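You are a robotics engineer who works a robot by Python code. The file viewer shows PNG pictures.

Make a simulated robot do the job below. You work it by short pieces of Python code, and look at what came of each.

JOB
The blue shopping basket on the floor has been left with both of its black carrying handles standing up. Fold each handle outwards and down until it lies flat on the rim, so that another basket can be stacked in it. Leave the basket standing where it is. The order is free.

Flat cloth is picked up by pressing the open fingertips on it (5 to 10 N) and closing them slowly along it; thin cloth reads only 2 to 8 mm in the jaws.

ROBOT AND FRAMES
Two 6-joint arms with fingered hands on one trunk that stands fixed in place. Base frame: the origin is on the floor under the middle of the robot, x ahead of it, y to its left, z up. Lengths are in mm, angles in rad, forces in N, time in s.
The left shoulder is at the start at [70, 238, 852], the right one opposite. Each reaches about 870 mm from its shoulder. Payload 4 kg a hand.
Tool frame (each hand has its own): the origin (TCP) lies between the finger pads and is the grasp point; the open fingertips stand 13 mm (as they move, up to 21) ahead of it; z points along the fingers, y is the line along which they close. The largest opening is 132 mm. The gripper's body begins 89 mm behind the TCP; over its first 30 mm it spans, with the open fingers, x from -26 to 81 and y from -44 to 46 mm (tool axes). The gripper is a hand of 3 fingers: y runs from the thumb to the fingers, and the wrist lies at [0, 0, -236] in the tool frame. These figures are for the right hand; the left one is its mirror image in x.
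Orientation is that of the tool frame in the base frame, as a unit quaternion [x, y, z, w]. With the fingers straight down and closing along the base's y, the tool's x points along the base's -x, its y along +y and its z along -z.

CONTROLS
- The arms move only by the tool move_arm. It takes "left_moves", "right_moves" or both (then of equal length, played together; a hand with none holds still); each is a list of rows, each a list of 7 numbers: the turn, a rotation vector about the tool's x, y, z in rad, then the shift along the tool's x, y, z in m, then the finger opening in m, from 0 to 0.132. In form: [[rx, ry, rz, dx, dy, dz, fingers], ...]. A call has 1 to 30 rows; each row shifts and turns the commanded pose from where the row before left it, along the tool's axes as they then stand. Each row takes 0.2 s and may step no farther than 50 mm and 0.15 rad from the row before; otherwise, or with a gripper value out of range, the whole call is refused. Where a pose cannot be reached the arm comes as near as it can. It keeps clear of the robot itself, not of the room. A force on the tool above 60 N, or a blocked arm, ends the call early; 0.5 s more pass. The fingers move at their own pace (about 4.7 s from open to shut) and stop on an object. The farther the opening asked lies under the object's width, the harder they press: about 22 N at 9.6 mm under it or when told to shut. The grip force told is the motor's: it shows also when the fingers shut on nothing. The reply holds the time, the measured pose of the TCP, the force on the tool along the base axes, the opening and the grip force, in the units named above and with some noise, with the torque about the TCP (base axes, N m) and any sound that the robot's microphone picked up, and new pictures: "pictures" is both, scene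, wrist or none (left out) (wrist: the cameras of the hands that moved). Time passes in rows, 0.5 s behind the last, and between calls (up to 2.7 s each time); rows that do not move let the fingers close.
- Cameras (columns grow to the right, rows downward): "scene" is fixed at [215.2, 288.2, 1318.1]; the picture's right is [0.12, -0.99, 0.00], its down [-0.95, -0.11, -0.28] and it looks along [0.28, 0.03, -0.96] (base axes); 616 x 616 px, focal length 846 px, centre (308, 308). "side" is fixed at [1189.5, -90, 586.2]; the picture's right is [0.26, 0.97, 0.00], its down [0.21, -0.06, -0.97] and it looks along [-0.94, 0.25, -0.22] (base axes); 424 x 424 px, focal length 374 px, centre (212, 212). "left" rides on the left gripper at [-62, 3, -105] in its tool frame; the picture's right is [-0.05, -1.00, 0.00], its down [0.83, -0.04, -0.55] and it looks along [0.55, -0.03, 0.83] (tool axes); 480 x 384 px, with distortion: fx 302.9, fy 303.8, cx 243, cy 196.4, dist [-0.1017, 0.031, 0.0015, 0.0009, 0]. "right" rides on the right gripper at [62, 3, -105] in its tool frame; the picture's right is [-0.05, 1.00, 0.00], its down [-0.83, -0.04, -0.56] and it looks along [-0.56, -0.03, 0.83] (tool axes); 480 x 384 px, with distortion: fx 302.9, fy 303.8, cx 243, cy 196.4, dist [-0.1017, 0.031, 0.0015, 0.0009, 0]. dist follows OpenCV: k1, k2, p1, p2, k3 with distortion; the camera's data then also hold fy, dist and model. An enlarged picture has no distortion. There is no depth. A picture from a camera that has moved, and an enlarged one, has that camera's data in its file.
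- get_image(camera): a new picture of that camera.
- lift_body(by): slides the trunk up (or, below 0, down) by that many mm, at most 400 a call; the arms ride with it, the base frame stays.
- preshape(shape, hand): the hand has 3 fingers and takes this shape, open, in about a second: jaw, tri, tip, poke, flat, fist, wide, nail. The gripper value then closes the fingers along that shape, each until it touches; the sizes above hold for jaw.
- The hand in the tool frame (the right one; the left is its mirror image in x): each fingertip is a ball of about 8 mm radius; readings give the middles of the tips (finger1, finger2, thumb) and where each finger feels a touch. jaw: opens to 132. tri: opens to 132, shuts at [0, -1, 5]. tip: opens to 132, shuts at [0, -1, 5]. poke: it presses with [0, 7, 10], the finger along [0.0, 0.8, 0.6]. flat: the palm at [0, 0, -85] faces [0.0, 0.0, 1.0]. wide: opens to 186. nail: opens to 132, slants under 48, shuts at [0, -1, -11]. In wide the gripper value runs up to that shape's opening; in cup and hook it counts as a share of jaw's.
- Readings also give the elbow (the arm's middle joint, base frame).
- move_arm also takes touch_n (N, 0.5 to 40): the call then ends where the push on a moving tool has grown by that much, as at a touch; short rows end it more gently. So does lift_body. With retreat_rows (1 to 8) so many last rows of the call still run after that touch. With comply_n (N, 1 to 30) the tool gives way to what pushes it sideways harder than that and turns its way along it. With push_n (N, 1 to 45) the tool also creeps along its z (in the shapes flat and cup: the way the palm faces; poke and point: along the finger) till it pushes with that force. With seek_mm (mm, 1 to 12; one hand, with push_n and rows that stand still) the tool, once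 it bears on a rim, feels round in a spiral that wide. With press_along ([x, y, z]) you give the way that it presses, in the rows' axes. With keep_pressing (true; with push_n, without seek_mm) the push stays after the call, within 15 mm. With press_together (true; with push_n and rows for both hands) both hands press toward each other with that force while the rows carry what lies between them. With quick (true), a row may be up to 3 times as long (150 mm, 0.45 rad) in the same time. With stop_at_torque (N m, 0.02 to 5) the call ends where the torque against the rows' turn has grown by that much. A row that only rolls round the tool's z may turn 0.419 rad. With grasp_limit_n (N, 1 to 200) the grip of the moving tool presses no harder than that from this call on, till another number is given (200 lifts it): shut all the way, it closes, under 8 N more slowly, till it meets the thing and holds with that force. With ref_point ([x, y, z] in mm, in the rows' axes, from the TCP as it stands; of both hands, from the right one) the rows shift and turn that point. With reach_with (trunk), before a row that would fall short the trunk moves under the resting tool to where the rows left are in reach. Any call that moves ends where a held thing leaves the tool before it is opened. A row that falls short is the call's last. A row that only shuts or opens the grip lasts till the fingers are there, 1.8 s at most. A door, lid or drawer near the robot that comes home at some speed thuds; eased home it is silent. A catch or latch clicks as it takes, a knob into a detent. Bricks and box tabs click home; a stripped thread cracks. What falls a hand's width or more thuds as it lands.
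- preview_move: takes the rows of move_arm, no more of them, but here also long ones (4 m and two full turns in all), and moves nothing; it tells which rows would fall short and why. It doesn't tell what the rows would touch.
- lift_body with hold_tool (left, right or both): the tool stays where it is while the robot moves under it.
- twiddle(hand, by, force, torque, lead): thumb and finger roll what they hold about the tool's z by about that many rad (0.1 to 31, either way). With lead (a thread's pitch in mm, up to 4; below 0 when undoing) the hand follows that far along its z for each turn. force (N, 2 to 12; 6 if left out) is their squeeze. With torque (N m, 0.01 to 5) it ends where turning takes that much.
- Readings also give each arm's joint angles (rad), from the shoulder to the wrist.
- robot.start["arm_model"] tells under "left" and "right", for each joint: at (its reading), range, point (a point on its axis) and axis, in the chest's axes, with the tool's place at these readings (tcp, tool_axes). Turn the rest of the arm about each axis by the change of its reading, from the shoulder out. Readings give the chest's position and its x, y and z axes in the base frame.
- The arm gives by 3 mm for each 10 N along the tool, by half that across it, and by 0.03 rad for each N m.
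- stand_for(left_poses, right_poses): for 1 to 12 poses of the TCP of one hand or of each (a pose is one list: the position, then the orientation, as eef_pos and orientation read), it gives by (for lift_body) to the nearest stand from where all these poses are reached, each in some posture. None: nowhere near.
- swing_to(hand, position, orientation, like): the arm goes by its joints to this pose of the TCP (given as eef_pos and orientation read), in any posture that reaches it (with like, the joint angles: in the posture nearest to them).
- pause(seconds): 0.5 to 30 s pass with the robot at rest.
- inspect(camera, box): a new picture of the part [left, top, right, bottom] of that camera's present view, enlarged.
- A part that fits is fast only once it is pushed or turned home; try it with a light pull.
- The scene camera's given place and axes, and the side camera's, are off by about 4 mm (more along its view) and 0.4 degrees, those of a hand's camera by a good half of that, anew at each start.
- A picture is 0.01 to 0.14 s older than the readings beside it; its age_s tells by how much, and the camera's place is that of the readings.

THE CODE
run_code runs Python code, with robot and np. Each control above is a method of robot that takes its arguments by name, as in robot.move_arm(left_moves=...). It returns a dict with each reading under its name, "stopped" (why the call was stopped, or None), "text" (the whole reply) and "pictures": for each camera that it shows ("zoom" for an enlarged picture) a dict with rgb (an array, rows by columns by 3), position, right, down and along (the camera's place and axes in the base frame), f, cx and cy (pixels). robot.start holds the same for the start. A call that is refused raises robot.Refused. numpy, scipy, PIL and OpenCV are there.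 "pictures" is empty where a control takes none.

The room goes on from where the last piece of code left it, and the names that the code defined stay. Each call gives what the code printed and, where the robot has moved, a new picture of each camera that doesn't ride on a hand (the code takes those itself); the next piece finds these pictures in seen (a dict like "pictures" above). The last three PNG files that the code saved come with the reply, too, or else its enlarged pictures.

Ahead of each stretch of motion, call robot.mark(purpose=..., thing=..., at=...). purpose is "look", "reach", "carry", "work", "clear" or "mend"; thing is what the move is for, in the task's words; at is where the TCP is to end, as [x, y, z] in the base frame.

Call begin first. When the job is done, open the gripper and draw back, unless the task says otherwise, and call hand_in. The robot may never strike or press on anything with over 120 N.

Request:
begin()

```text
The code runs in /workdir/runs/start0.
clock: 0.0
left_eef_pos: [406.5, 444.3, 535.9]
left_orientation: [0.0, 1.0, -0.001, -0.001]
left_contact_force: [-0.3, 0.5, -0.3]
left_wrist_torque: [0.01, 0.0, -0.02]
left_width: 131.7
left_grasp_force: 0.1
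left_shape: jaw
left_fingertips: [[-11.6, 73.5, 5.1], [12.6, 74.8, 5.0], [0.6, -74.6, 4.5]]
left_joint angles: [0.04, 1.155, 0.0, 1.972, 1.199, -1.766, 1.944]
left_elbow: [105.1, 531.9, 725.4]
right_eef_pos: [329.8, -237.5, 402.2]
right_orientation: [0.0, 1.0, -0.001, -0.001]
right_contact_force: [-0.8, 0.1, -0.1]
right_wrist_torque: [-0.03, 0.01, -0.01]
right_width: 131.9
right_grasp_force: 0.0
right_shape: jaw
right_fingertips: [[11.8, 74.6, 5.3], [-11.3, 73.7, 5.0], [0.3, -74.9, 3.4]]
right_joint angles: [-0.22, 0.0, 0.0, 2.227, 0.0, -2.007, -1.571]
right_elbow: [30.1, -240.6, 531.5]
trunk travel left (down, up): [-298.0, 642.0]
chest position: [0.7, 1.7, 851.9]
chest axes: [[1.0, 0.0, -0.0014], [0.0, 1.0, -0.001], [0.0014, 0.001, 1.0]]
at 0 s; pictures: scene, side
```

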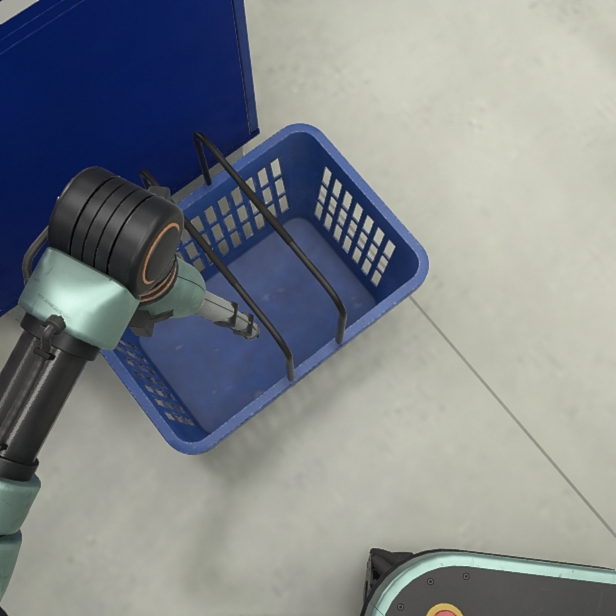

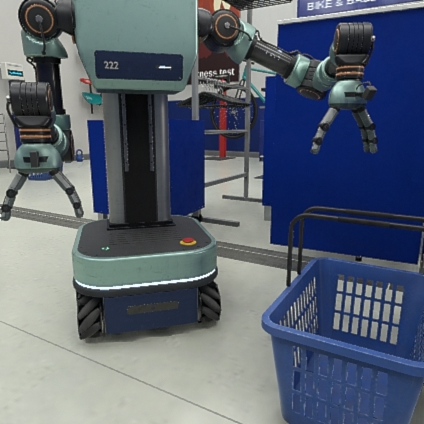

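```python
from PIL import Image
import numpy as np
print(robot.start.keys())
for k,v in robot.start['pictures'].items():
    print(k,{a:b for a,b in v.items() if a!='rgb'})
print(robot.start['arm_model'])
P={}
r=robot.inspect(camera='scene',box=[90,100,450,460]); P['z1']=r['pictures']['zoom']; print({a:b for a,b in P['z1'].items() if a!='rgb'},P['z1']['rgb'].shape)
r=robot.inspect(camera='side',box=[234,190,424,380]); P['z2']=r['pictures']['zoom']
r=robot.get_image(camera='left'); P['l0']=r['pictures']['left']
for k in P: Image.fromarray(P[k]['rgb']).save(k+'.png')
```

```text
dict_keys(['stopped', 'text', 'clock', 'left_eef_pos', 'left_orientation', 'left_contact_force', 'left_wrist_torque', 'left_width', 'left_grasp_force', 'left_shape', 'left_fingertips', 'left_joint angles', 'left_elbow', 'right_eef_pos', 'right_orientation', 'right_contact_force', 'right_wrist_torque', 'right_width', 'right_grasp_force', 'right_shape', 'right_fingertips', 'right_joint angles', 'right_elbow', 'trunk travel left (down, up)', 'chest position', 'chest axes', 'pictures', 'arm_model'])
scene {'position': array([ 215.2,  288.2, 1318.1]), 'right': array([ 0.1191, -0.9929,  0.    ]), 'down': array([-0.9539, -0.1144, -0.2775]), 'along': array([ 0.2756,  0.0331, -0.9607]), 'f': 846.2, 'cx': 308.0, 'cy': 308.0, 'age_s': 0.097}
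right {'position': array([ 266.2, -235.7,  504.6]), 'right': array([ 5.110e-02,  9.986e-01, -5.000e-04]), 'down': array([ 0.8319, -0.0423,  0.5532]), 'along': array([ 0.5525, -0.0287, -0.833 ]), 'f': 302.9, 'cx': 243.0, 'cy': 196.4, 'fy': 303.8, 'dist': array([-0.1017,  0.031 ,  0.0015,  0.0009,  0.    ]), 'model': 'radial', 'age_s': 0.069}
left {'position': array([468.3, 446.5, 642.9]), 'right': array([ 0.053 , -0.9986, -0.0012]), 'down': array([-0.8304, -0.0448,  0.5555]), 'along': array([-0.5548, -0.0284, -0.8315]), 'f': 302.9, 'cx': 243.0, 'cy': 196.4, 'fy': 303.8, 'dist': array([-0.1017,  0.031 ,  0.0015,  0.0009,  0.    ]), 'model': 'radial', 'age_s': 0.087}
side {'position': array([1189.5,  -90. ,  586.2]), 'right': array([0.2609, 0.9654, 0.    ]), 'down': array([ 0.2149, -0.0581, -0.9749]), 'along': array([-0.9411,  0.2544, -0.2226]), 'f': 374.4, 'cx': 212.0, 'cy': 212.0, 'age_s': 0.068}
{'left': {'at': [0.04014, 1.15506, 0.0, 1.97222, 1.19939, -1.76627, 1.9436], 'range': [[-1.15192, 2.96706], [-0.40143, 2.56563], [0.0, 0.0], [0.03491, 2.51327], [-2.86234, 2.86234], [-2.00713, 2.00713], [-3.00197, 3.00197]], 'point': [[68.8, 167.0, 0.7], [68.8, 236.8, 0.8], [70.4, 324.8, -37.9], [104.1, 530.2, -127.0], [208.4, 519.3, -117.9], [404.3, 442.6, -76.0], [404.4, 442.7, -131.0]], 'axis': [[0.0, -1.0, -0.001], [0.9991, 0.0, 0.0415], [0.0, 0.0, 0.0], [0.0379, -0.4029, -0.9145], [-0.9132, 0.3576, -0.1954], [-0.3643, -0.9313, -0.0016], [-0.0018, -0.0011, 1.0]], 'slides': [False, False, False, False, False, False, False], 'tcp': [404.7, 442.8, -312.3], 'tool_axes': [[-1.0, 0.0001, -0.0018], [0.0001, 1.0, 0.0011], [0.0018, 0.0011, -1.0]]}, 'right': {'at': [-0.22026, 0.00017, 0.0, 2.22774, 0.0, -2.00713, -1.5708], 'range': [[-1.15192, 2.96706], [-0.40143, 2.56563], [0.0, 0.0],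 [0.03491, 2.51327], [-2.86234, 2.86234], [-2.00713, 2.00713], [-3.00197, 3.00197]], 'point': [[68.8, -168.7, 0.4], [68.8, -238.5, 0.3], [47.9, -238.4, -93.6], [28.4, -238.2, -319.1], [132.5, -238.2, -303.4], [326.8, -238.3, -212.4], [326.9, -238.3, -267.4]], 'axis': [[0.0, -1.0, -0.001], [-0.9761, -0.0002, 0.2171], [0.0, 0.0, 0.0], [0.0, -1.0, -0.0009], [0.9055, -0.0004, 0.4243], [0.0, -1.0, -0.0009], [0.0018, 0.0009, -1.0]], 'slides': [False, False, False, False, False, False, False], 'tcp': [327.2, -238.1, -448.7], 'tool_axes': [[-1.0, 0.0, -0.0018], [0.0, 1.0, 0.0009], [0.0018, 0.0009, -1.0]]}}
{'position': array([ 215.2,  288.2, 1318.1]), 'right': array([ 0.1191, -0.9929,  0.    ]), 'down': array([-0.9539, -0.1144, -0.2775]), 'along': array([ 0.2756,  0.0331, -0.9607]), 'f': 1448.0, 'cx': 373.0, 'cy': 355.9, 'age_s': 0.097} (616, 616, 3)
at 0 s; pictures: z1.png, z2.png, l0.png
```

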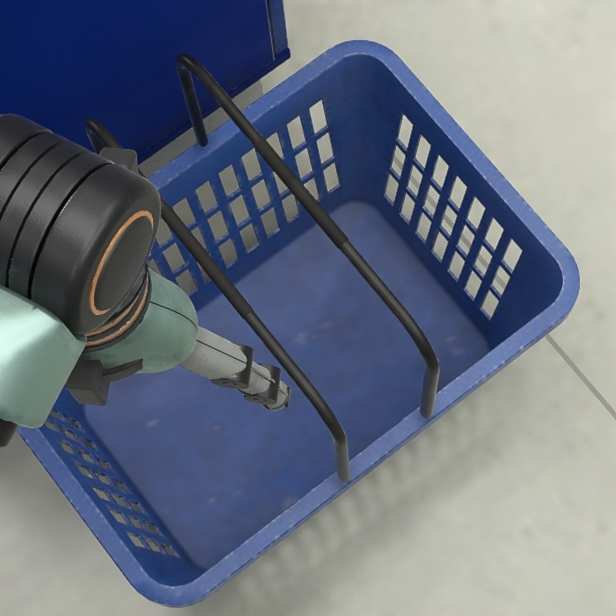

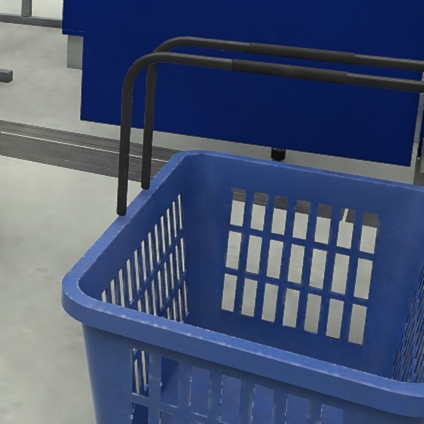

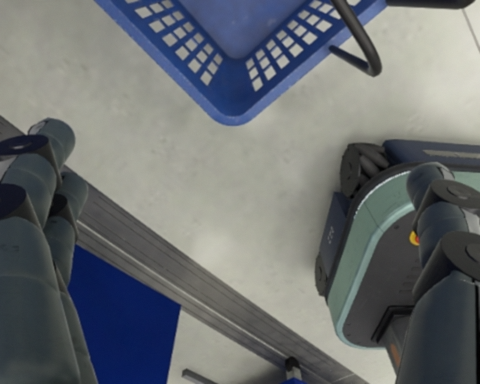

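```python
def zoom(cam,box,name):
    r=robot.inspect(camera=cam,box=box); P[name]=r['pictures']['zoom']; Image.fromarray(P[name]['rgb']).save(name+'.png'); return P[name]
zoom('scene',[260,280,370,390],'a1')
zoom('scene',[130,115,240,225],'a2')
zoom('side',[270,195,370,295],'a3')
```

```text
at 0 s; pictures: a1.png, a2.png, a3.png
```

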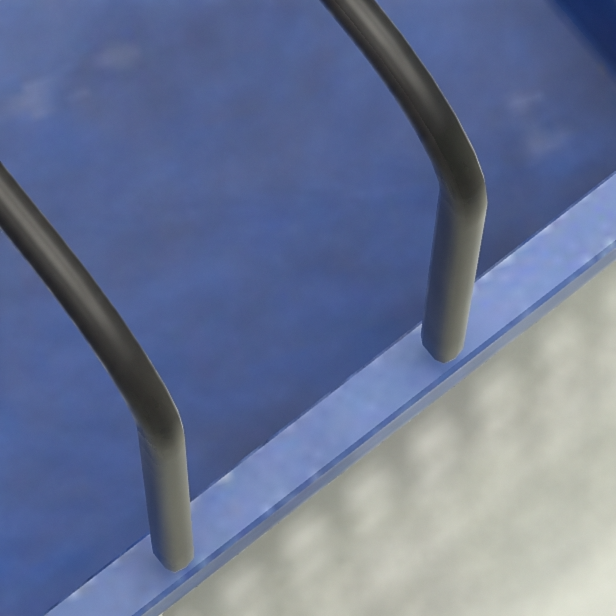

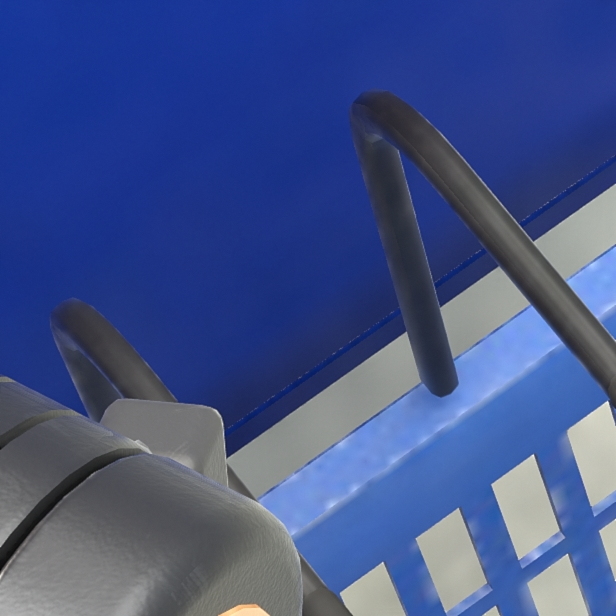

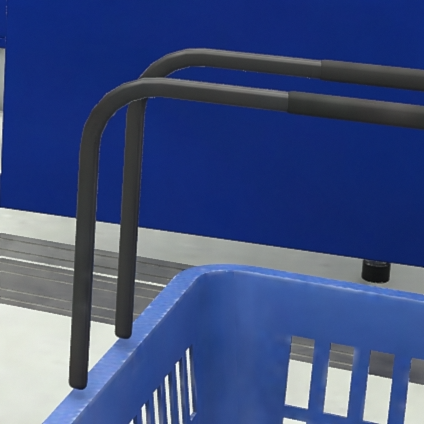

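```python
import cv2
def ray(p,u,v):
    if 'dist' in p and p.get('dist') is not None:
        K=np.array([[p['f'],0,p['cx']],[0,p['fy'],p['cy']],[0,0,1]])
        x,y=cv2.undistortPoints(np.array([[[u,v]]],float),K,np.array(p['dist'])).ravel()
    else:
        x=(u-p['cx'])/p['f']; y=(v-p['cy'])/p.get('fy',p['f'])
    d=np.array(p['along'])+x*np.array(p['right'])+y*np.array(p['down'])
    return np.array(p['position'],float),d/np.linalg.norm(d)
def tri(*rs):
    A=np.zeros((3,3));b=np.zeros(3)
    for o,d in rs:
        M=np.eye(3)-np.outer(d,d);A+=M;b+=M@o
    x=np.linalg.solve(A,b)
    return x,[round(float(np.linalg.norm(np.cross(x-o,d))),1) for o,d in rs]
def onz(r,z):
    o,d=r; return o+d*(z-o[2])/d[2]
def proj(p,X):
    X=np.atleast_2d(X)-np.array(p['position'])
    c=np.stack([X@p['right'],X@p['down'],X@p['along']],1)
    if 'dist' in p and p.get('dist') is not None:
        K=np.array([[p['f'],0,p['cx']],[0,p['fy'],p['cy']],[0,0,1]])
        return cv2.projectPoints(c,np.zeros(3),np.zeros(3),K,np.array(p['dist']))[0].reshape(-1,2)
    return np.stack([p['cx']+p['f']*c[:,0]/c[:,2],p['cy']+p.get('fy',p['f'])*c[:,1]/c[:,2]],1)
np.set_printoptions(precision=3,suppress=True)
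print('pivA near',tri(ray(P['a1'],442,346),ray(P['a3'],78,383)))
print('pivB near',tri(ray(P['a1'],173,555),ray(P['a3'],123,333)))
zoom('scene',[200,160,330,290],'b1')
zoom('side',[324,190,424,290],'b2')
zoom('left',[280,0,420,112],'b3')
```

```text
pivA near (array([482.918, 278.688, 240.647]), [1.0, 1.0])
pivB near (array([426.13 , 334.958, 240.37 ]), [1.1, 1.1])
at 0 s; pictures: b1.png, b2.png, b3.png
```

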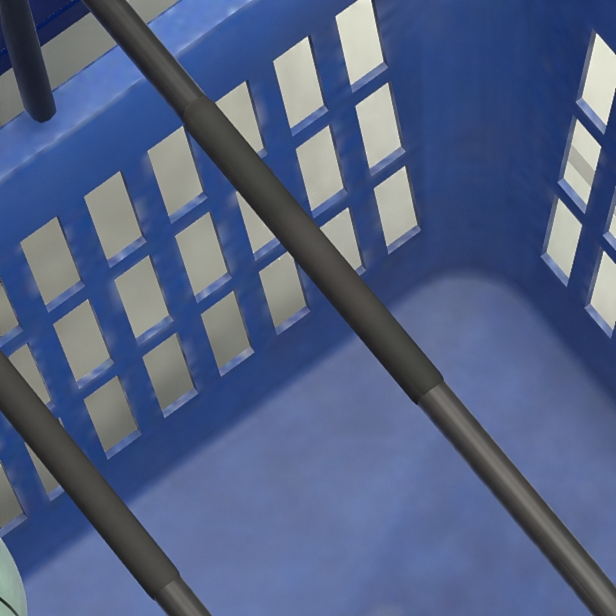

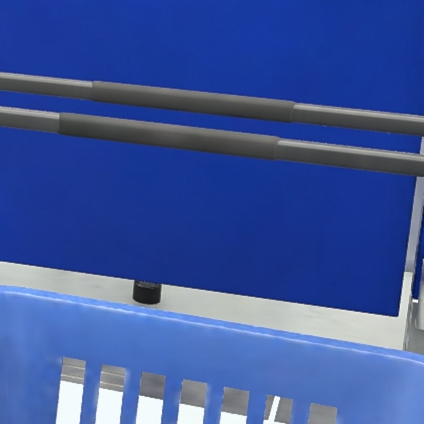

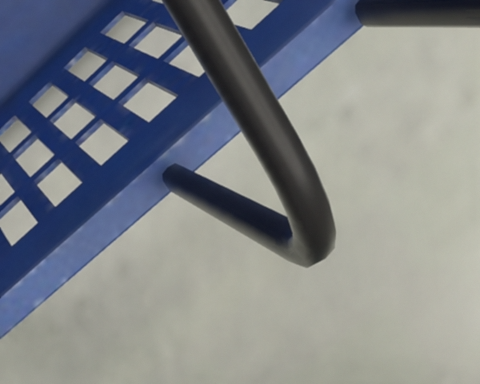

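```python
A1,e=tri(ray(P['b1'],430,391),ray(P['b2'],59,123));print('A sleeve near',A1,e)
A2,e=tri(ray(P['b1'],196,106),ray(P['b2'],278,148));print('A sleeve far',A2,e)
B1,e=tri(ray(P['b1'],165,588),ray(P['b2'],93,91));print('B sleeve near',B1,e)
print('pivB 3',tri(ray(P['a1'],173,555),ray(P['a3'],123,333),ray(P['b3'],173,177)))
print('pivA 3',tri(ray(P['a1'],442,346),ray(P['a3'],78,383),ray(P['b3'],364,12)))
pAn=tri(ray(P['a1'],442,346),ray(P['a3'],78,383))[0];pBn=tri(ray(P['a1'],173,555),ray(P['a3'],123,333))[0]
pAf=onz(ray(P['a2'],440,381),240.5);print('pAf',pAf,np.linalg.norm(pAf-pAn))
w=(pAf-pAn);w/=np.linalg.norm(w);print(w,(A2-A1)/np.linalg.norm(A2-A1),(pAn-pBn)/np.linalg.norm(pAn-pBn),np.linalg.norm(pAn-pBn))
print('mid piv A',(pAf+pAn)/2,'mid bar',(A1+A2)/2)
S=robot.start['pictures']['scene']
for uv in [(300,123),(429,265),(190,455),(104,352)]: print(uv,onz(ray(S,*uv),235))
for uv in [(259,132),(0,315)]: print('panel',uv,onz(ray(S,*uv),100),onz(ray(S,*uv),0),onz(ray(S,*uv),200))
zoom('scene',[0,0,308,308],'c1')
zoom('side',[212,0,424,212],'c2')
r=robot.get_image(camera='right'); P['r0']=r['pictures']['right'];Image.fromarray(P['r0']['rgb']).save('r0.png')
```

```text
A sleeve near [551.147 346.856 405.399] [2.1, 2.1]
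A sleeve far [618.221 413.669 405.901] [2.2, 2.2]
B sleeve near [494.197 403.805 405.085] [1.8, 1.8]
pivB 3 (array([425.399, 335.106, 240.354]), [1.4, 0.9, 0.9])
pivA 3 (array([481.919, 278.814, 240.545]), [1.6, 0.8, 1.2])
pAf [686.761 483.466 240.5  ] 288.9399272624782
[ 0.705  0.709 -0.001] [0.708 0.706 0.005] [ 0.71  -0.704  0.003] 79.94565494196074
mid piv A [584.84  381.077 240.574] mid bar [584.684 380.263 405.65 ]
(300, 123) [796.467 369.427 235.   ]
(429, 265) [605.491 170.274 235.   ]
(190, 455) [315.342 451.038 235.   ]
(104, 352) [434.332 584.228 235.   ]
panel (259, 132) [845.31  442.507 100.   ] [897.039 455.175   0.   ] [793.581 429.839 200.   ]
panel (0, 315) [498.993 786.004 100.   ] [522.291 826.871   0.   ] [475.695 745.136 200.   ]
at 0 s; pictures: c1.png, c2.png, r0.png
```

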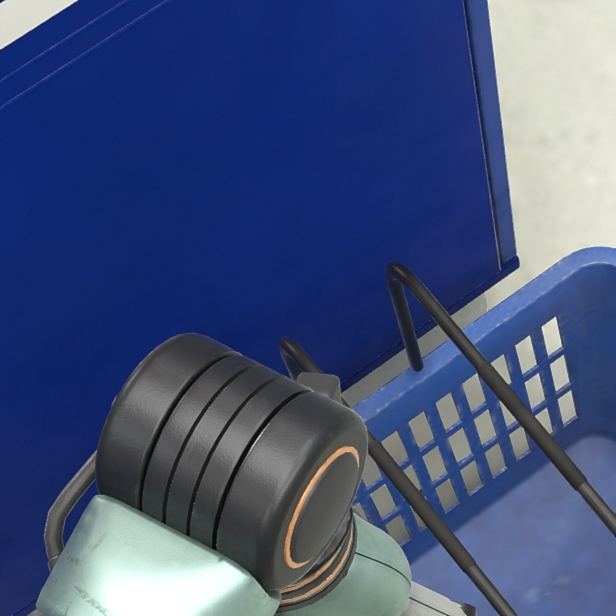

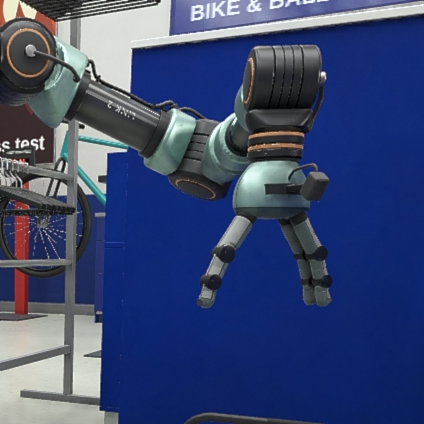

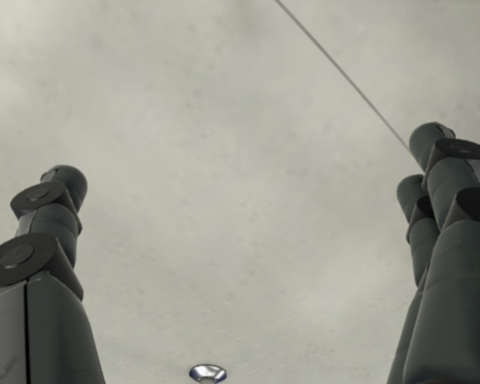

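```python
from scipy.spatial.transform import Rotation as R
W=np.array([0.7065,0.7077,0]);W/=np.linalg.norm(W);U=np.array([W[1],-W[0],0]);Z=np.array([0,0,1.])
C=np.array([584.4,380.7,0])-40*U
def bk(X): X=np.array(X)-C; return np.array([X@U,X@W,X[2]])
def kb(u,w,z): return C+u*U+w*W+z*Z
for n,X in dict(A1=A1,A2=A2,B1=B1,pAn=pAn,pBn=pBn,pAf=pAf).items(): print(n,bk(X))
SD=robot.start['pictures']['side']
print('estop',tri(ray(S,444,616),ray(SD,187,240)))
for uv in [(259,132),(0,315)]: print('panel',[bk(onz(ray(S,*uv),z)) for z in (0,60,100)])
print('foot',bk(onz(ray(S,243,156),0)))
for uv in [(0,25),(38,0)]: print('panel top',[bk(onz(ray(S,*uv),z)) for z in (400,500,600)])
def ori(tu=0,tw=0):
    # fingers down; y along -U; tu: fingers lean toward +U, tw: toward +W
    M=np.stack([-W,-U,-Z],1)
    return R.from_rotvec(-W*tu)*R.from_rotvec(U*tw)*R.from_matrix(M)
print(ori(0.2,0).as_matrix()[:,2]@U,ori(0,0.2).as_matrix()[:,2]@W,np.linalg.det(np.stack([-W,-U,-Z],1)))
def pose(p,r): return list(map(float,p))+list(map(float,r.as_quat()))
for nm,ps in dict(B=[pose(kb(-40,0,405),ori()),pose(kb(-205,0,243),ori())],
   A0=[pose(kb(205,0,243),ori())],A30=[pose(kb(205,-28,243),ori())],A80=[pose(kb(205,-80,243),ori())],
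   A30l=[pose(kb(205,-28,243),ori(0.15,0.15))],A30l2=[pose(kb(205,-28,243),ori(0.3,0.0))],A30l3=[pose(kb(205,-28,243),ori(0.0,0.2))]).items():
    print(nm,robot.stand_for(left_poses=ps)['text'])
zoom('scene',[320,140,430,250],'d1')
zoom('scene',[95,345,205,455],'d2')
zoom('side',[0,100,240,340],'d3')
```

```text
A1 [ 40.377 -47.445 405.399]
A2 [ 40.643  47.228 405.901]
B1 [-40.161 -47.378 405.085]
pAn [  40.253 -143.892  240.647]
pBn [ -39.692 -144.191  240.37 ]
pAf [ 39.837 145.047 240.5  ]
estop (array([161.971, 116.781, 262.96 ]), [4.4, 4.4])
panel [array([208.64 , 273.588,   0.   ]), array([192.044, 246.281,  60.   ]), array([180.981, 228.076, 100.   ])]
panel [array([-319.177,  271.878,    0.   ]), array([-311.746,  244.649,   60.   ]), array([-306.793,  226.496,  100.   ])]
foot [159.599 254.346   0.   ]
panel top [array([-66.659, 409.681, 400.   ]), array([-76.383, 329.517, 500.   ]), array([-86.107, 249.353, 600.   ])]
panel top [array([ -9.375, 410.854, 400.   ]), array([-25.338, 330.562, 500.   ]), array([-41.301, 250.27 , 600.   ])]
0.1986693307950612 0.1986693307950612 0.9999999999999998
B by: -200.0
A0 by: None
A30 by: None
A80 by: -200.0
A30l by: -200.0
A30l2 by: -200.0
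A30l3 by: -200.0
at 0 s; pictures: scene, side, d1.png, d2.png, d3.png
```

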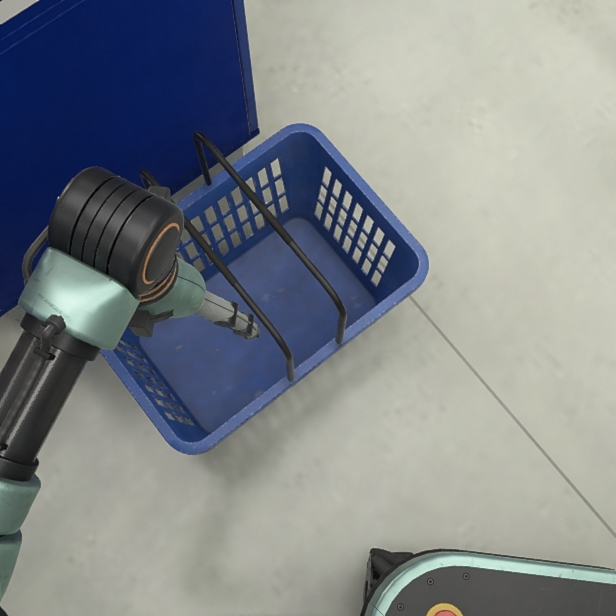

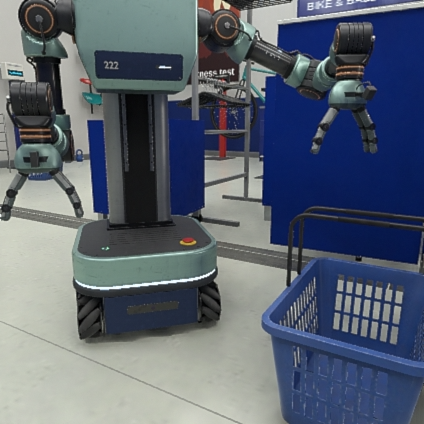

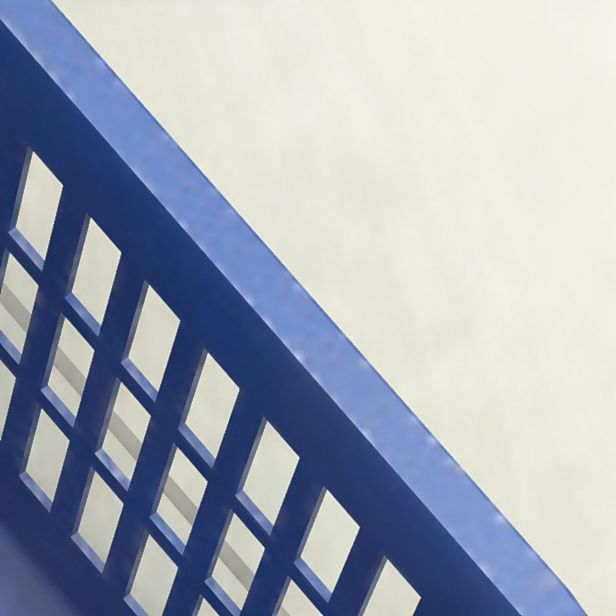

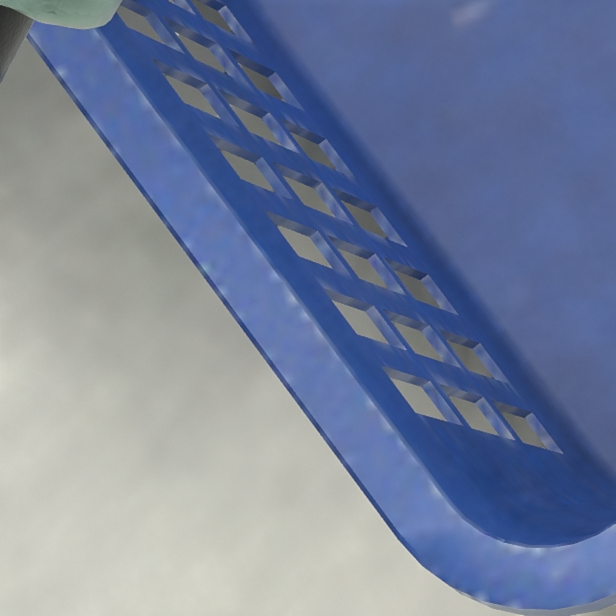

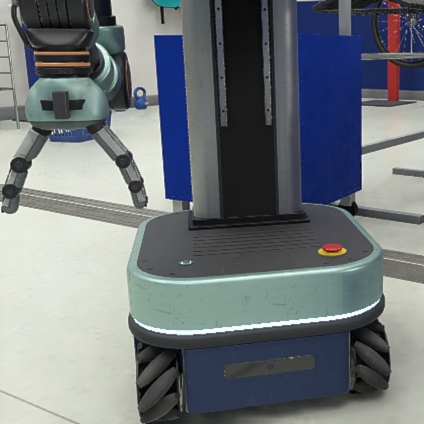

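```python
for n,uv in [('d1',(250,298)),('d1',(285,272)),('d2',(290,292)),('d2',(243,323)),('a1',(350,378)),('a1',(380,425))]: print(n,uv,bk(onz(ray(P[n],*uv),235)))
from scipy.optimize import least_squares
AM=robot.start['arm_model']['left']
def fk(q,dz):
    Rm=np.eye(3);t=np.zeros(3);el=None
    for i in range(7):
        a=np.array(AM['axis'][i]);p=np.array(AM['point'][i])
        if i==3: el=Rm@p+t
        Ri=R.from_rotvec(a*(q[i]-AM['at'][i])).as_matrix()
        t=t+Rm@(p-Ri@p);Rm=Rm@Ri
    ch=np.array(robot.start['chest position'])+[0,0,dz]
    return Rm@np.array(AM['tcp'])+t+ch,Rm@np.array(AM['tool_axes']).T,el+ch
idx=[0,1,3,4,5,6]
def ik(p,r,dz,q0):
    def f(x):
        q=np.zeros(7);q[idx]=x;pp,M,_=fk(q,dz)
        return np.r_[pp-p,200*(R.from_matrix(M)*r.inv()).as_rotvec()]
    rg=np.array(AM['range'])[idx]
    s=least_squares(f,np.clip(np.array(q0)[idx],rg[:,0]+1e-4,rg[:,1]-1e-4),bounds=(rg[:,0],rg[:,1]))
    q=np.zeros(7);q[idx]=s.x;return q,np.linalg.norm(s.fun),fk(q,dz)[2]
q=AM['at']
RAD=165;ZP=240.5
for s,w0,tu,tw in [(-1,0,0,0),(1,-28,0.2,0.1),(1,-80,0,0),(1,-80,0.1,0.1)]:
    print(s,w0,tu,tw)
    for th,dr in [(0,60),(0,0),(30,0),(60,0),(90,0)]:
        t=np.radians(th)
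        q,e,el=ik(kb(s*(40+RAD*np.sin(t)),w0,ZP+(RAD+dr)*np.cos(t)),ori(tu*th/90,tw),-200,q)
        print(th,q,round(e,1),bk(el))
```

```text
d1 (250, 298) [201.789   1.226 235.   ]
d1 (285, 272) [213.034   1.266 235.   ]
d2 (290, 292) [-200.401  -45.715  235.   ]
d2 (243, 323) [-213.077  -44.922  235.   ]
a1 (350, 378) [  19.142 -134.635  235.   ]
a1 (380, 425) [  17.628 -147.824  235.   ]
-1 0 0 0
0 [ 0.566  0.884  0.     1.746  1.037 -2.007  2.558] 52.6 [-304.086 -193.778  497.812]
0 [ 0.525  0.763  0.     1.673  0.859 -2.007  2.468] 36.3 [-279.908 -207.025  467.562]
30 [ 0.404  0.947  0.     1.669  0.99  -2.007  2.448] 5.6 [-336.17  -208.489  492.809]
60 [ 0.092  1.171  0.     1.65   1.18  -1.695  2.431] 0.0 [-403.245 -226.039  531.515]
90 [-0.019  1.076  0.     1.547  1.078 -1.541  2.336] 0.0 [-404.103 -245.402  500.272]
1 -28 0.2 0.1
0 [ 0.611  0.614  0.     1.805  0.759 -2.007  2.545] 69.4 [-230.753 -209.83   455.727]
0 [ 0.577  0.471  0.     1.714  0.518 -2.007  2.43 ] 48.9 [-198.587 -233.284  430.002]
30 [ 0.799  0.15   0.     1.371  0.114 -2.007  2.317] 16.6 [ -82.097 -254.927  453.571]
60 [ 0.827  0.056  0.     1.149  0.07  -1.814  2.348] 0.0 [ -55.554 -270.599  458.436]
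90 [ 0.778  0.042  0.     0.965  0.106 -1.534  2.348] 0.0 [ -59.211 -280.687  445.9  ]
1 -80 0 0
0 [ 0.519  0.727  0.     1.953  1.048 -2.007  2.772] 77.3 [-271.958 -210.987  460.016]
0 [ 0.454  0.592  0.     1.888  0.835 -2.007  2.651] 62.5 [-248.573 -235.994  427.142]
30 [ 0.7    0.102  0.     1.485  0.133 -2.007  2.365] 55.1 [ -85.278 -279.541  428.529]
60 [ 0.837 -0.032  0.     1.142 -0.022 -1.981  2.372] 0.0 [ -33.954 -289.049  460.842]
90 [ 0.842 -0.057  0.     0.868 -0.037 -1.712  2.394] 0.0 [ -27.999 -294.283  462.123]
1 -80 0.1 0.1
0 [ 0.5    0.708  0.     2.011  0.95  -2.007  2.743] 74.6 [-269.989 -215.443  453.825]
0 [ 0.432  0.554  0.     1.948  0.709 -2.007  2.613] 59.2 [-243.082 -244.835  418.014]
30 [ 0.641  0.048  0.     1.611 -0.007 -2.007  2.327] 42.6 [ -82.391 -300.798  414.262]
60 [ 0.742 -0.049  0.     1.312 -0.067 -1.938  2.364] 0.0 [ -44.099 -306.714  437.186]
90 [ 0.697 -0.064  0.     1.116 -0.054 -1.674  2.391] 0.0 [ -47.676 -317.224  427.035]
at 0 s; pictures: none, as the robot has not moved
```

```python
for dz in (-60,-90,-130):
  for s,w0,tu,tw in [(-1,0,0,0),(-1,0,-0.15,0.0),(-1,0,-0.15,0.08),(1,-28,0.3,0.12),(1,-28,0.4,0.12),(1,-28,0.5,0.1),(1,-80,0.25,0.08),(1,-80,0.35,0.0)]:
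    q=AM['at'];o=[]
    for th,dr in [(0,40),(0,0),(30,0),(60,0),(90,0)]:
        t=np.radians(th)
        q,e,el=ik(kb(s*(40+RAD*np.sin(t)),w0,ZP+(RAD+dr)*np.cos(t)),ori(tu,tw),dz,q)
        o.append('%.2f/%.2f/%.0f'%(q[3],q[5],e))
    print(dz,(s,w0,tu,tw),o)
```

```text
-60 (-1, 0, 0, 0) ['1.47/-2.01/1', '1.42/-1.92/0', '1.50/-1.78/0', '1.42/-1.55/0', '1.18/-1.38/0']
-60 (-1, 0, -0.15, 0.0) ['1.43/-2.01/22', '1.34/-2.00/0', '1.45/-1.92/0', '1.39/-1.71/0', '1.15/-1.49/0']
-60 (-1, 0, -0.15, 0.08) ['1.51/-2.01/15', '1.43/-1.97/0', '1.54/-1.88/0', '1.48/-1.65/0', '1.25/-1.44/0']
-60 (1, -28, 0.3, 0.12) ['1.68/-1.75/0', '1.63/-1.66/0', '1.39/-1.60/0', '1.02/-1.36/0', '0.40/-0.94/0']
-60 (1, -28, 0.4, 0.12) ['1.71/-1.63/0', '1.65/-1.54/0', '1.43/-1.52/0', '1.09/-1.30/0', '0.57/-0.95/0']
-60 (1, -28, 0.5, 0.1) ['1.71/-1.50/0', '1.65/-1.42/0', '1.45/-1.44/0', '1.12/-1.25/0', '0.61/-0.92/0']
-60 (1, -80, 0.25, 0.08) ['1.83/-1.88/0', '1.77/-1.79/0', '1.53/-1.73/0', '1.19/-1.49/0', '0.76/-1.16/0']
-60 (1, -80, 0.35, 0.0) ['1.79/-1.78/0', '1.74/-1.70/0', '1.51/-1.68/0', '1.18/-1.47/0', '0.74/-1.15/0']
-90 (-1, 0, 0, 0) ['1.54/-2.01/13', '1.46/-1.99/0', '1.55/-1.84/0', '1.49/-1.59/0', '1.28/-1.43/0']
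-90 (-1, 0, -0.15, 0.0) ['1.52/-2.01/36', '1.40/-2.01/16', '1.50/-1.99/0', '1.46/-1.77/0', '1.26/-1.56/0']
-90 (-1, 0, -0.15, 0.08) ['1.58/-2.01/29', '1.48/-2.01/9', '1.59/-1.95/0', '1.55/-1.71/0', '1.35/-1.50/0']
-90 (1, -28, 0.3, 0.12) ['1.71/-1.82/0', '1.67/-1.73/0', '1.44/-1.68/0', '1.11/-1.45/0', '0.67/-1.12/0']
-90 (1, -28, 0.4, 0.12) ['1.75/-1.69/0', '1.70/-1.61/0', '1.49/-1.60/0', '1.18/-1.39/0', '0.77/-1.09/0']
-90 (1, -28, 0.5, 0.1) ['1.75/-1.55/0', '1.70/-1.48/0', '1.51/-1.51/0', '1.20/-1.33/0', '0.81/-1.04/0']
-90 (1, -80, 0.25, 0.08) ['1.86/-1.96/0', '1.82/-1.86/0', '1.58/-1.81/0', '1.27/-1.58/0', '0.91/-1.28/0']
-90 (1, -80, 0.35, 0.0) ['1.83/-1.84/0', '1.78/-1.76/0', '1.57/-1.76/0', '1.26/-1.55/0', '0.90/-1.26/0']
-130 (-1, 0, 0, 0) ['1.62/-2.01/27', '1.54/-2.01/13', '1.60/-1.91/0', '1.56/-1.63/0', '1.40/-1.49/0']
-130 (-1, 0, -0.15, 0.0) ['1.64/-2.01/52', '1.52/-2.01/36', '1.59/-2.01/11', '1.54/-1.84/0', '1.38/-1.64/0']
-130 (-1, 0, -0.15, 0.08) ['1.69/-2.01/46', '1.58/-2.01/29', '1.65/-2.01/4', '1.62/-1.77/0', '1.46/-1.58/0']
-130 (1, -28, 0.3, 0.12) ['1.74/-1.91/0', '1.71/-1.82/0', '1.50/-1.78/0', '1.21/-1.56/0', '0.87/-1.27/0']
-130 (1, -28, 0.4, 0.12) ['1.78/-1.78/0', '1.75/-1.69/0', '1.55/-1.70/0', '1.27/-1.50/0', '0.95/-1.23/0']
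-130 (1, -28, 0.5, 0.1) ['1.79/-1.63/0', '1.75/-1.55/0', '1.57/-1.61/0', '1.30/-1.44/0', '0.99/-1.18/0']
-130 (1, -80, 0.25, 0.08) ['1.90/-2.01/6', '1.86/-1.96/0', '1.64/-1.91/0', '1.35/-1.69/0', '1.06/-1.42/0']
-130 (1, -80, 0.35, 0.0) ['1.86/-1.93/0', '1.83/-1.84/0', '1.62/-1.86/0', '1.35/-1.66/0', '1.05/-1.39/0']
at 0 s; pictures: none, as the robot has not moved
```

```python
st={'p':np.array(robot.start['left_eef_pos'],float),'r':R.from_quat(robot.start['left_orientation'])}
def rows_for(path):
    p,r=st['p'],st['r'];rows=[]
    for pp,rr,g in path:
        rows.append([*map(float,(r.inv()*rr).as_rotvec()),*map(float,r.inv().apply(pp-p)/1000),g/1000]);p,r=pp,rr
    return rows
def show(r):
    print('stopped',r['stopped'],'| bk',bk(r['left_eef_pos']),'cmd',bk(st['p']),'rot err',(R.from_quat(r['left_orientation'])*st['r'].inv()).as_rotvec())
    F=np.array(r['left_contact_force']);print(' F(u,w,z)',np.array([F@U,F@W,F[2]]),'width',r['left_width'],'grip',r['left_grasp_force'])
def go(path,**k):
    r=robot.move_arm(left_moves=rows_for(path),**k)
    if r['stopped']: st['p']=np.array(r['left_eef_pos'],float);st['r']=R.from_quat(r['left_orientation'])
    else: st['p'],st['r']=path[-1][0],path[-1][1]
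    show(r);return r
def sm(t): return t*t*(3-2*t)
def slerp(a,b,t): return a*R.from_rotvec((a.inv()*b).as_rotvec()*t)
def line(p,r,g,n): return [(st['p']+(p-st['p'])*sm(i/n),slerp(st['r'],r,sm(i/n)),g) for i in range(1,n+1)]
rB=ori(0.18,0); gB=kb(-40,0,405.5); pre=gB-40*rB.as_matrix()[:,2]
path=line(pre+90*Z,rB,44,12)
pv=robot.preview_move(left_moves=rows_for(path));print(pv['text'])
```

```text
every row is in reach
left fingertips at the last pose, as now bent (base frame): [[479.0, 501.0, 520.0], [463.0, 484.0, 520.0], [575.0, 389.0, 547.0]]
at 0 s; pictures: scene, side
```

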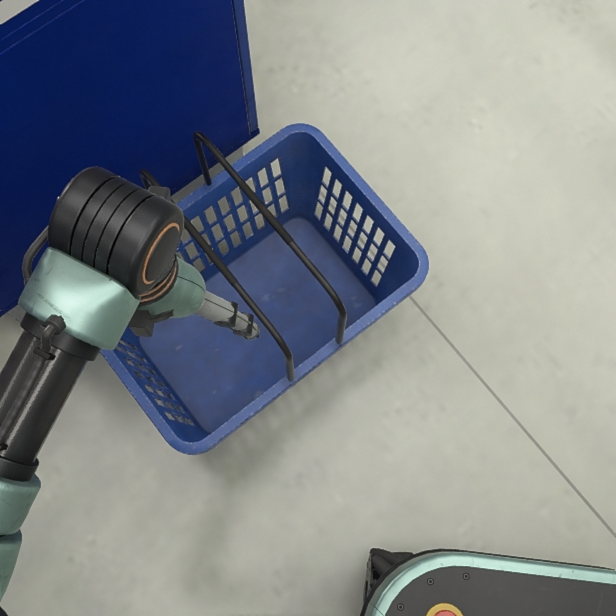

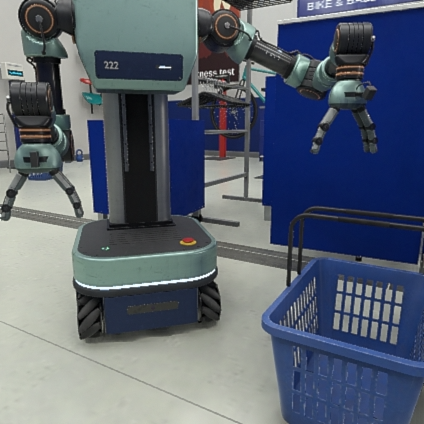

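```python
robot.mark(purpose='reach',thing='nearer black carrying handle',at=list(map(float,gB)))
r=go(path)
print(r['chest position'])
r=robot.lift_body(by=-90); st['p']=st['p']-90*Z; show(r); print(r['text'])
from PIL import ImageDraw
def look(name,pts=None,box=None,cam='left'):
    if box is None: p=robot.get_image(camera=cam)['pictures'][cam]
    else: p=robot.inspect(camera=cam,box=box)['pictures']['zoom']
    P[name]=p; im=Image.fromarray(p['rgb']).resize((p['rgb'].shape[1]*2,p['rgb'].shape[0]*2),Image.LANCZOS)
    if pts is not None:
        d=ImageDraw.Draw(im)
        for x,y in proj(p,np.array(pts))*2: d.ellipse([x-2,y-2,x+2,y+2],fill='red')
    im.save(name+'.png')
look('l1',[kb(s*40,w,405.5) for s in(-1,1) for w in (-47.4,0,47.4)]+[pAn,pBn])
```

```text
stopped None | bk [-45.773  -1.129 537.2  ] cmd [-47.161  -0.    534.854] rot err [ 0.    -0.001  0.001]
 F(u,w,z) [ 0.636 -0.071  0.   ] width 42.3 grip 0.2
[1.0, 1.5, 851.9]
stopped None | bk [-46.905  -1.27  447.9  ] cmd [-47.161  -0.    444.854] rot err [ 0.    -0.001  0.001]
 F(u,w,z) [ 0.425  0.282 -0.9  ] width 42.3 grip 0.1
clock: 5.2
left_eef_pos: [522.0, 441.2, 447.9]
left_orientation: [-0.382, 0.92, -0.083, 0.035]
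left_contact_force: [0.5, -0.1, -0.9]
left_wrist_torque: [-0.02, -0.01, 0.02]
left_width: 42.3
left_grasp_force: 0.1
left_shape: jaw
left_fingertips: [[-11.9, 27.9, 6.0], [12.1, 29.2, 5.9], [-0.1, -30.7, 5.3]]
left_joint angles: [0.442, 0.744, 0.0, 1.593, 0.88, -1.894, 2.424]
left_elbow: [198.7, 455.1, 562.7]
right_eef_pos: [328.8, -237.4, 313.2]
right_orientation: [0.0, 1.0, -0.001, 0.0]
right_contact_force: [-0.4, -0.4, 0.3]
right_wrist_torque: [-0.03, 0.03, 0.0]
right_width: 131.9
right_grasp_force: 0.1
right_shape: jaw
right_fingertips: [[11.8, 74.6, 5.3], [-11.3, 73.7, 5.0], [0.3, -74.9, 3.4]]
right_joint angles: [-0.218, 0.0, 0.0, 2.229, -0.002, -2.009, -1.571]
right_elbow: [32.6, -238.6, 444.4]
trunk travel left (down, up): [-208.0, 732.0]
chest position: [1.2, 1.0, 762.5]
chest axes: [[1.0, 0.0, -0.0017], [0.0, 1.0, -0.0009], [0.0017, 0.0009, 1.0]]
at 5 s; pictures: scene, side, l1.png
```

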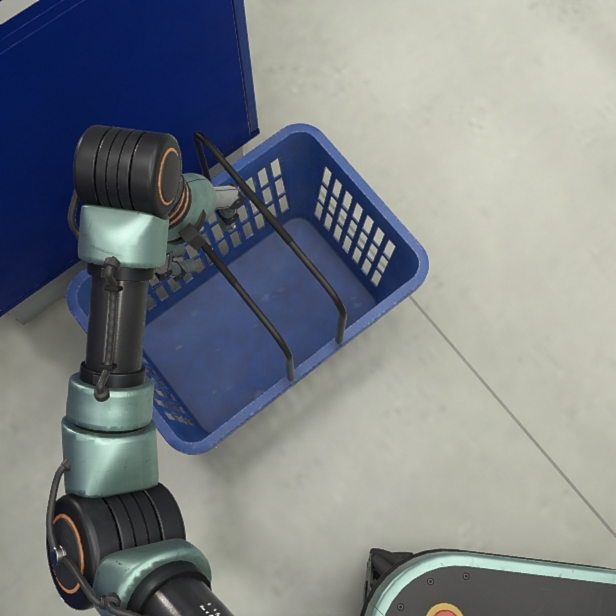

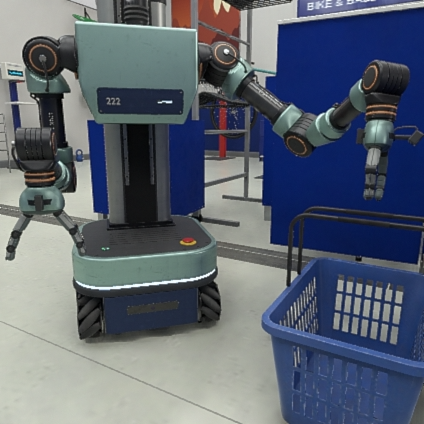

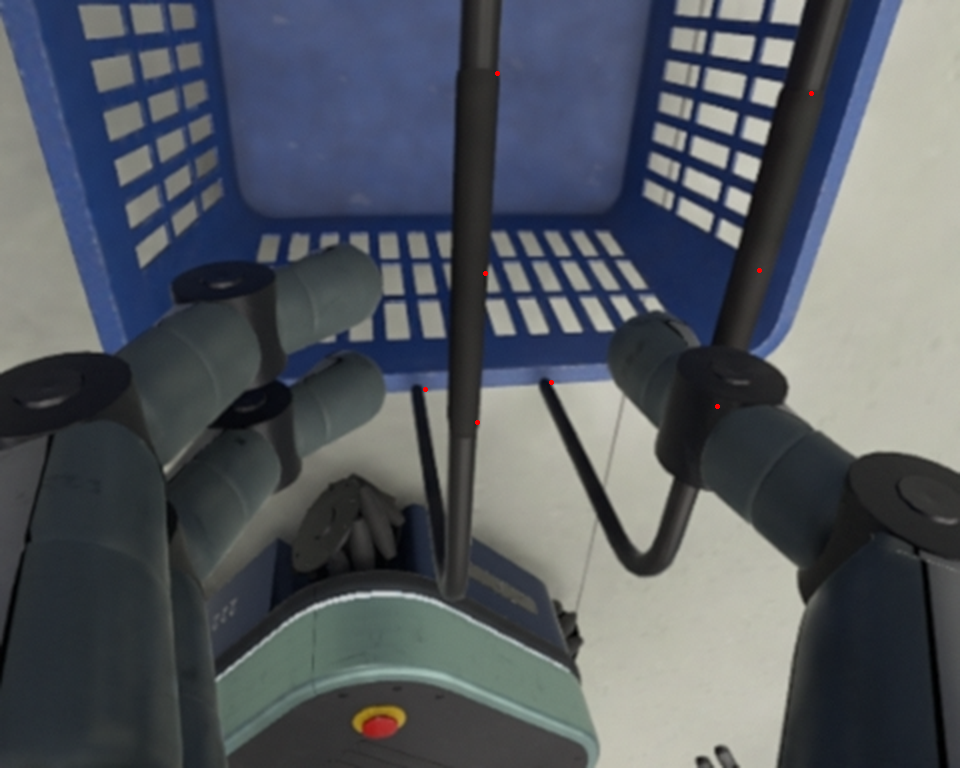

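```python
last=r
def tips(r):
    Rr=R.from_quat(r['left_orientation']);return np.array(r['left_eef_pos'])+Rr.apply(np.array(r['left_fingertips']))
def look2(name,r,box,pts=[]):
    p=robot.inspect(camera='left',box=box)['pictures']['zoom'];P[name]=p
    im=Image.fromarray(p['rgb']).resize((p['rgb'].shape[1]*2,p['rgb'].shape[0]*2),Image.LANCZOS);d=ImageDraw.Draw(im)
    for T in tips(r):
        v=T-p['position'];v/=np.linalg.norm(v);a=np.cross(v,[0,1,0]);a/=np.linalg.norm(a);b=np.cross(v,a)
        for x,y in proj(p,np.array([T+8*(a*np.cos(t)+b*np.sin(t)) for t in np.linspace(0,6.28,30)]))*2: d.ellipse([x-1,y-1,x+1,y+1],fill='yellow')
    for X in pts:
        x,y=proj(p,X)[0]*2;d.ellipse([x-2,y-2,x+2,y+2],fill='red')
    im.save(name+'.png')
look2('l2',r,[130,90,370,282])
look2('l3',r,[200,0,440,192])
print(bk(P['l2']['position']))
```

```text
[-69.197  60.409 549.   ]
at 5 s; pictures: l2.png, l3.png
```

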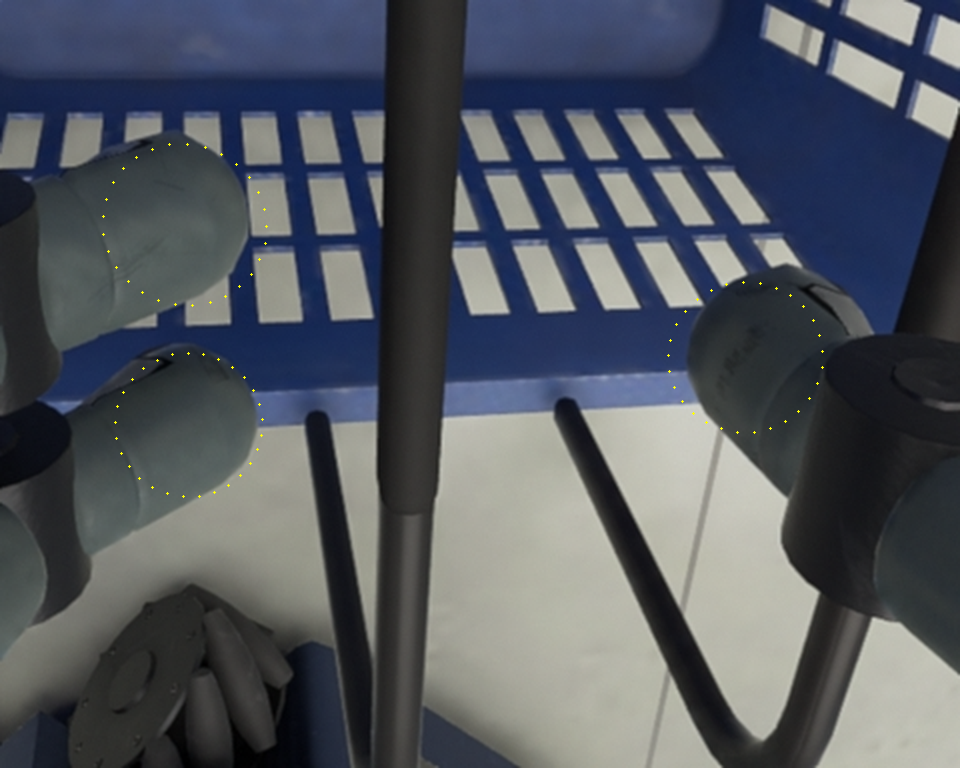

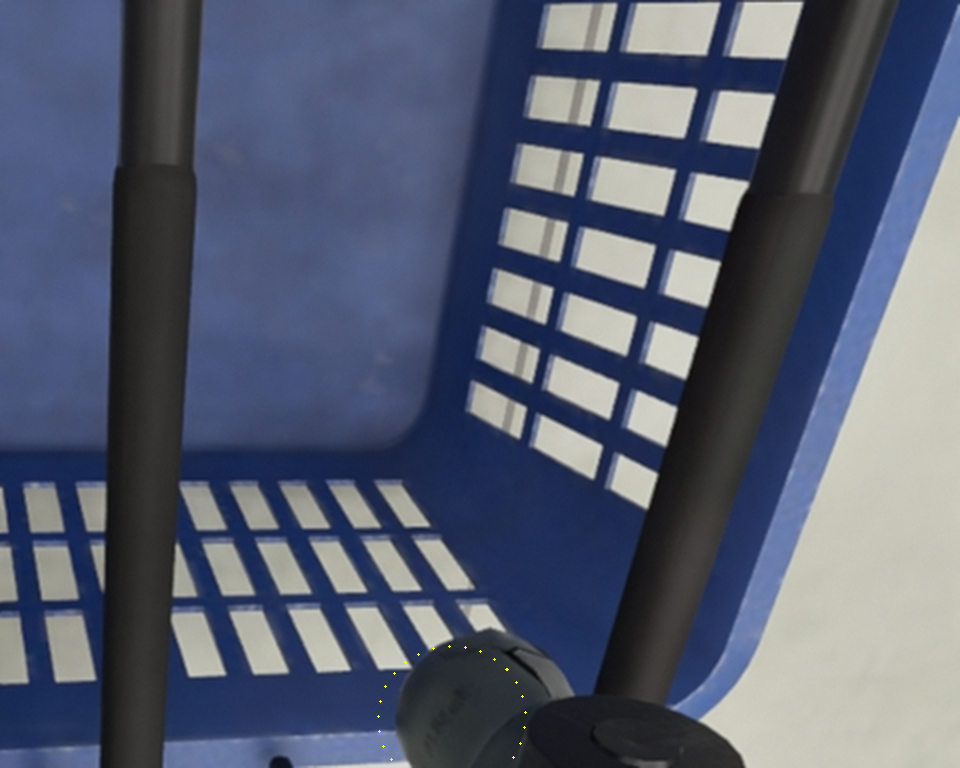

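```python
obs=[('l3',(78,87),(-40,47.4,405.5)),('l3',(393.5,101.5),(40,47.4,405.5)),('l2',(204,247.5),(-40,-47.4,405.5)),('l2',(158.5,210),(-40,-144.4,240.5)),('l2',(282.5,203.5),(40,-144.4,240.5)),('b3',(173,177),(-40,-144.4,240.5)),('b3',(364,12),(40,-144.4,240.5))]
def res(x):
    o=[]
    for n,uv,m in obs:
        m=R.from_rotvec([0,0,x[3]]).apply(m)+x[:3];X=kb(*m);oo,d=ray(P[n],*uv);v=X-oo
        o+=list(np.cross(v/np.linalg.norm(v),d)*300)
    return np.array(o)
s=least_squares(res,np.zeros(4));print(s.x,np.linalg.norm(s.fun.reshape(-1,3),axis=1))
print(bk(tri(ray(P['l2'],204,247.5),ray(P['b2'],93,91))[0]),bk(tri(ray(P['l3'],393.5,101.5),ray(P['b2'],278,148))[0]))
print('dia',np.linalg.norm(onz(ray(P['l3'],114/2,100),405.5)-onz(ray(P['l3'],196/2,100),405.5)))
look('s1',list(tips(last))+[kb(-44,0,405.5)],[335,150,424,239],'side')
```

```text
[-4.198  0.109  1.758  0.003] [0.357 0.861 0.751 1.853 1.522 1.91  1.376]
[-43.838 -49.945 403.925] [ 38.372  45.976 404.395]
dia 9.612546593493239
at 5 s; pictures: s1.png
```

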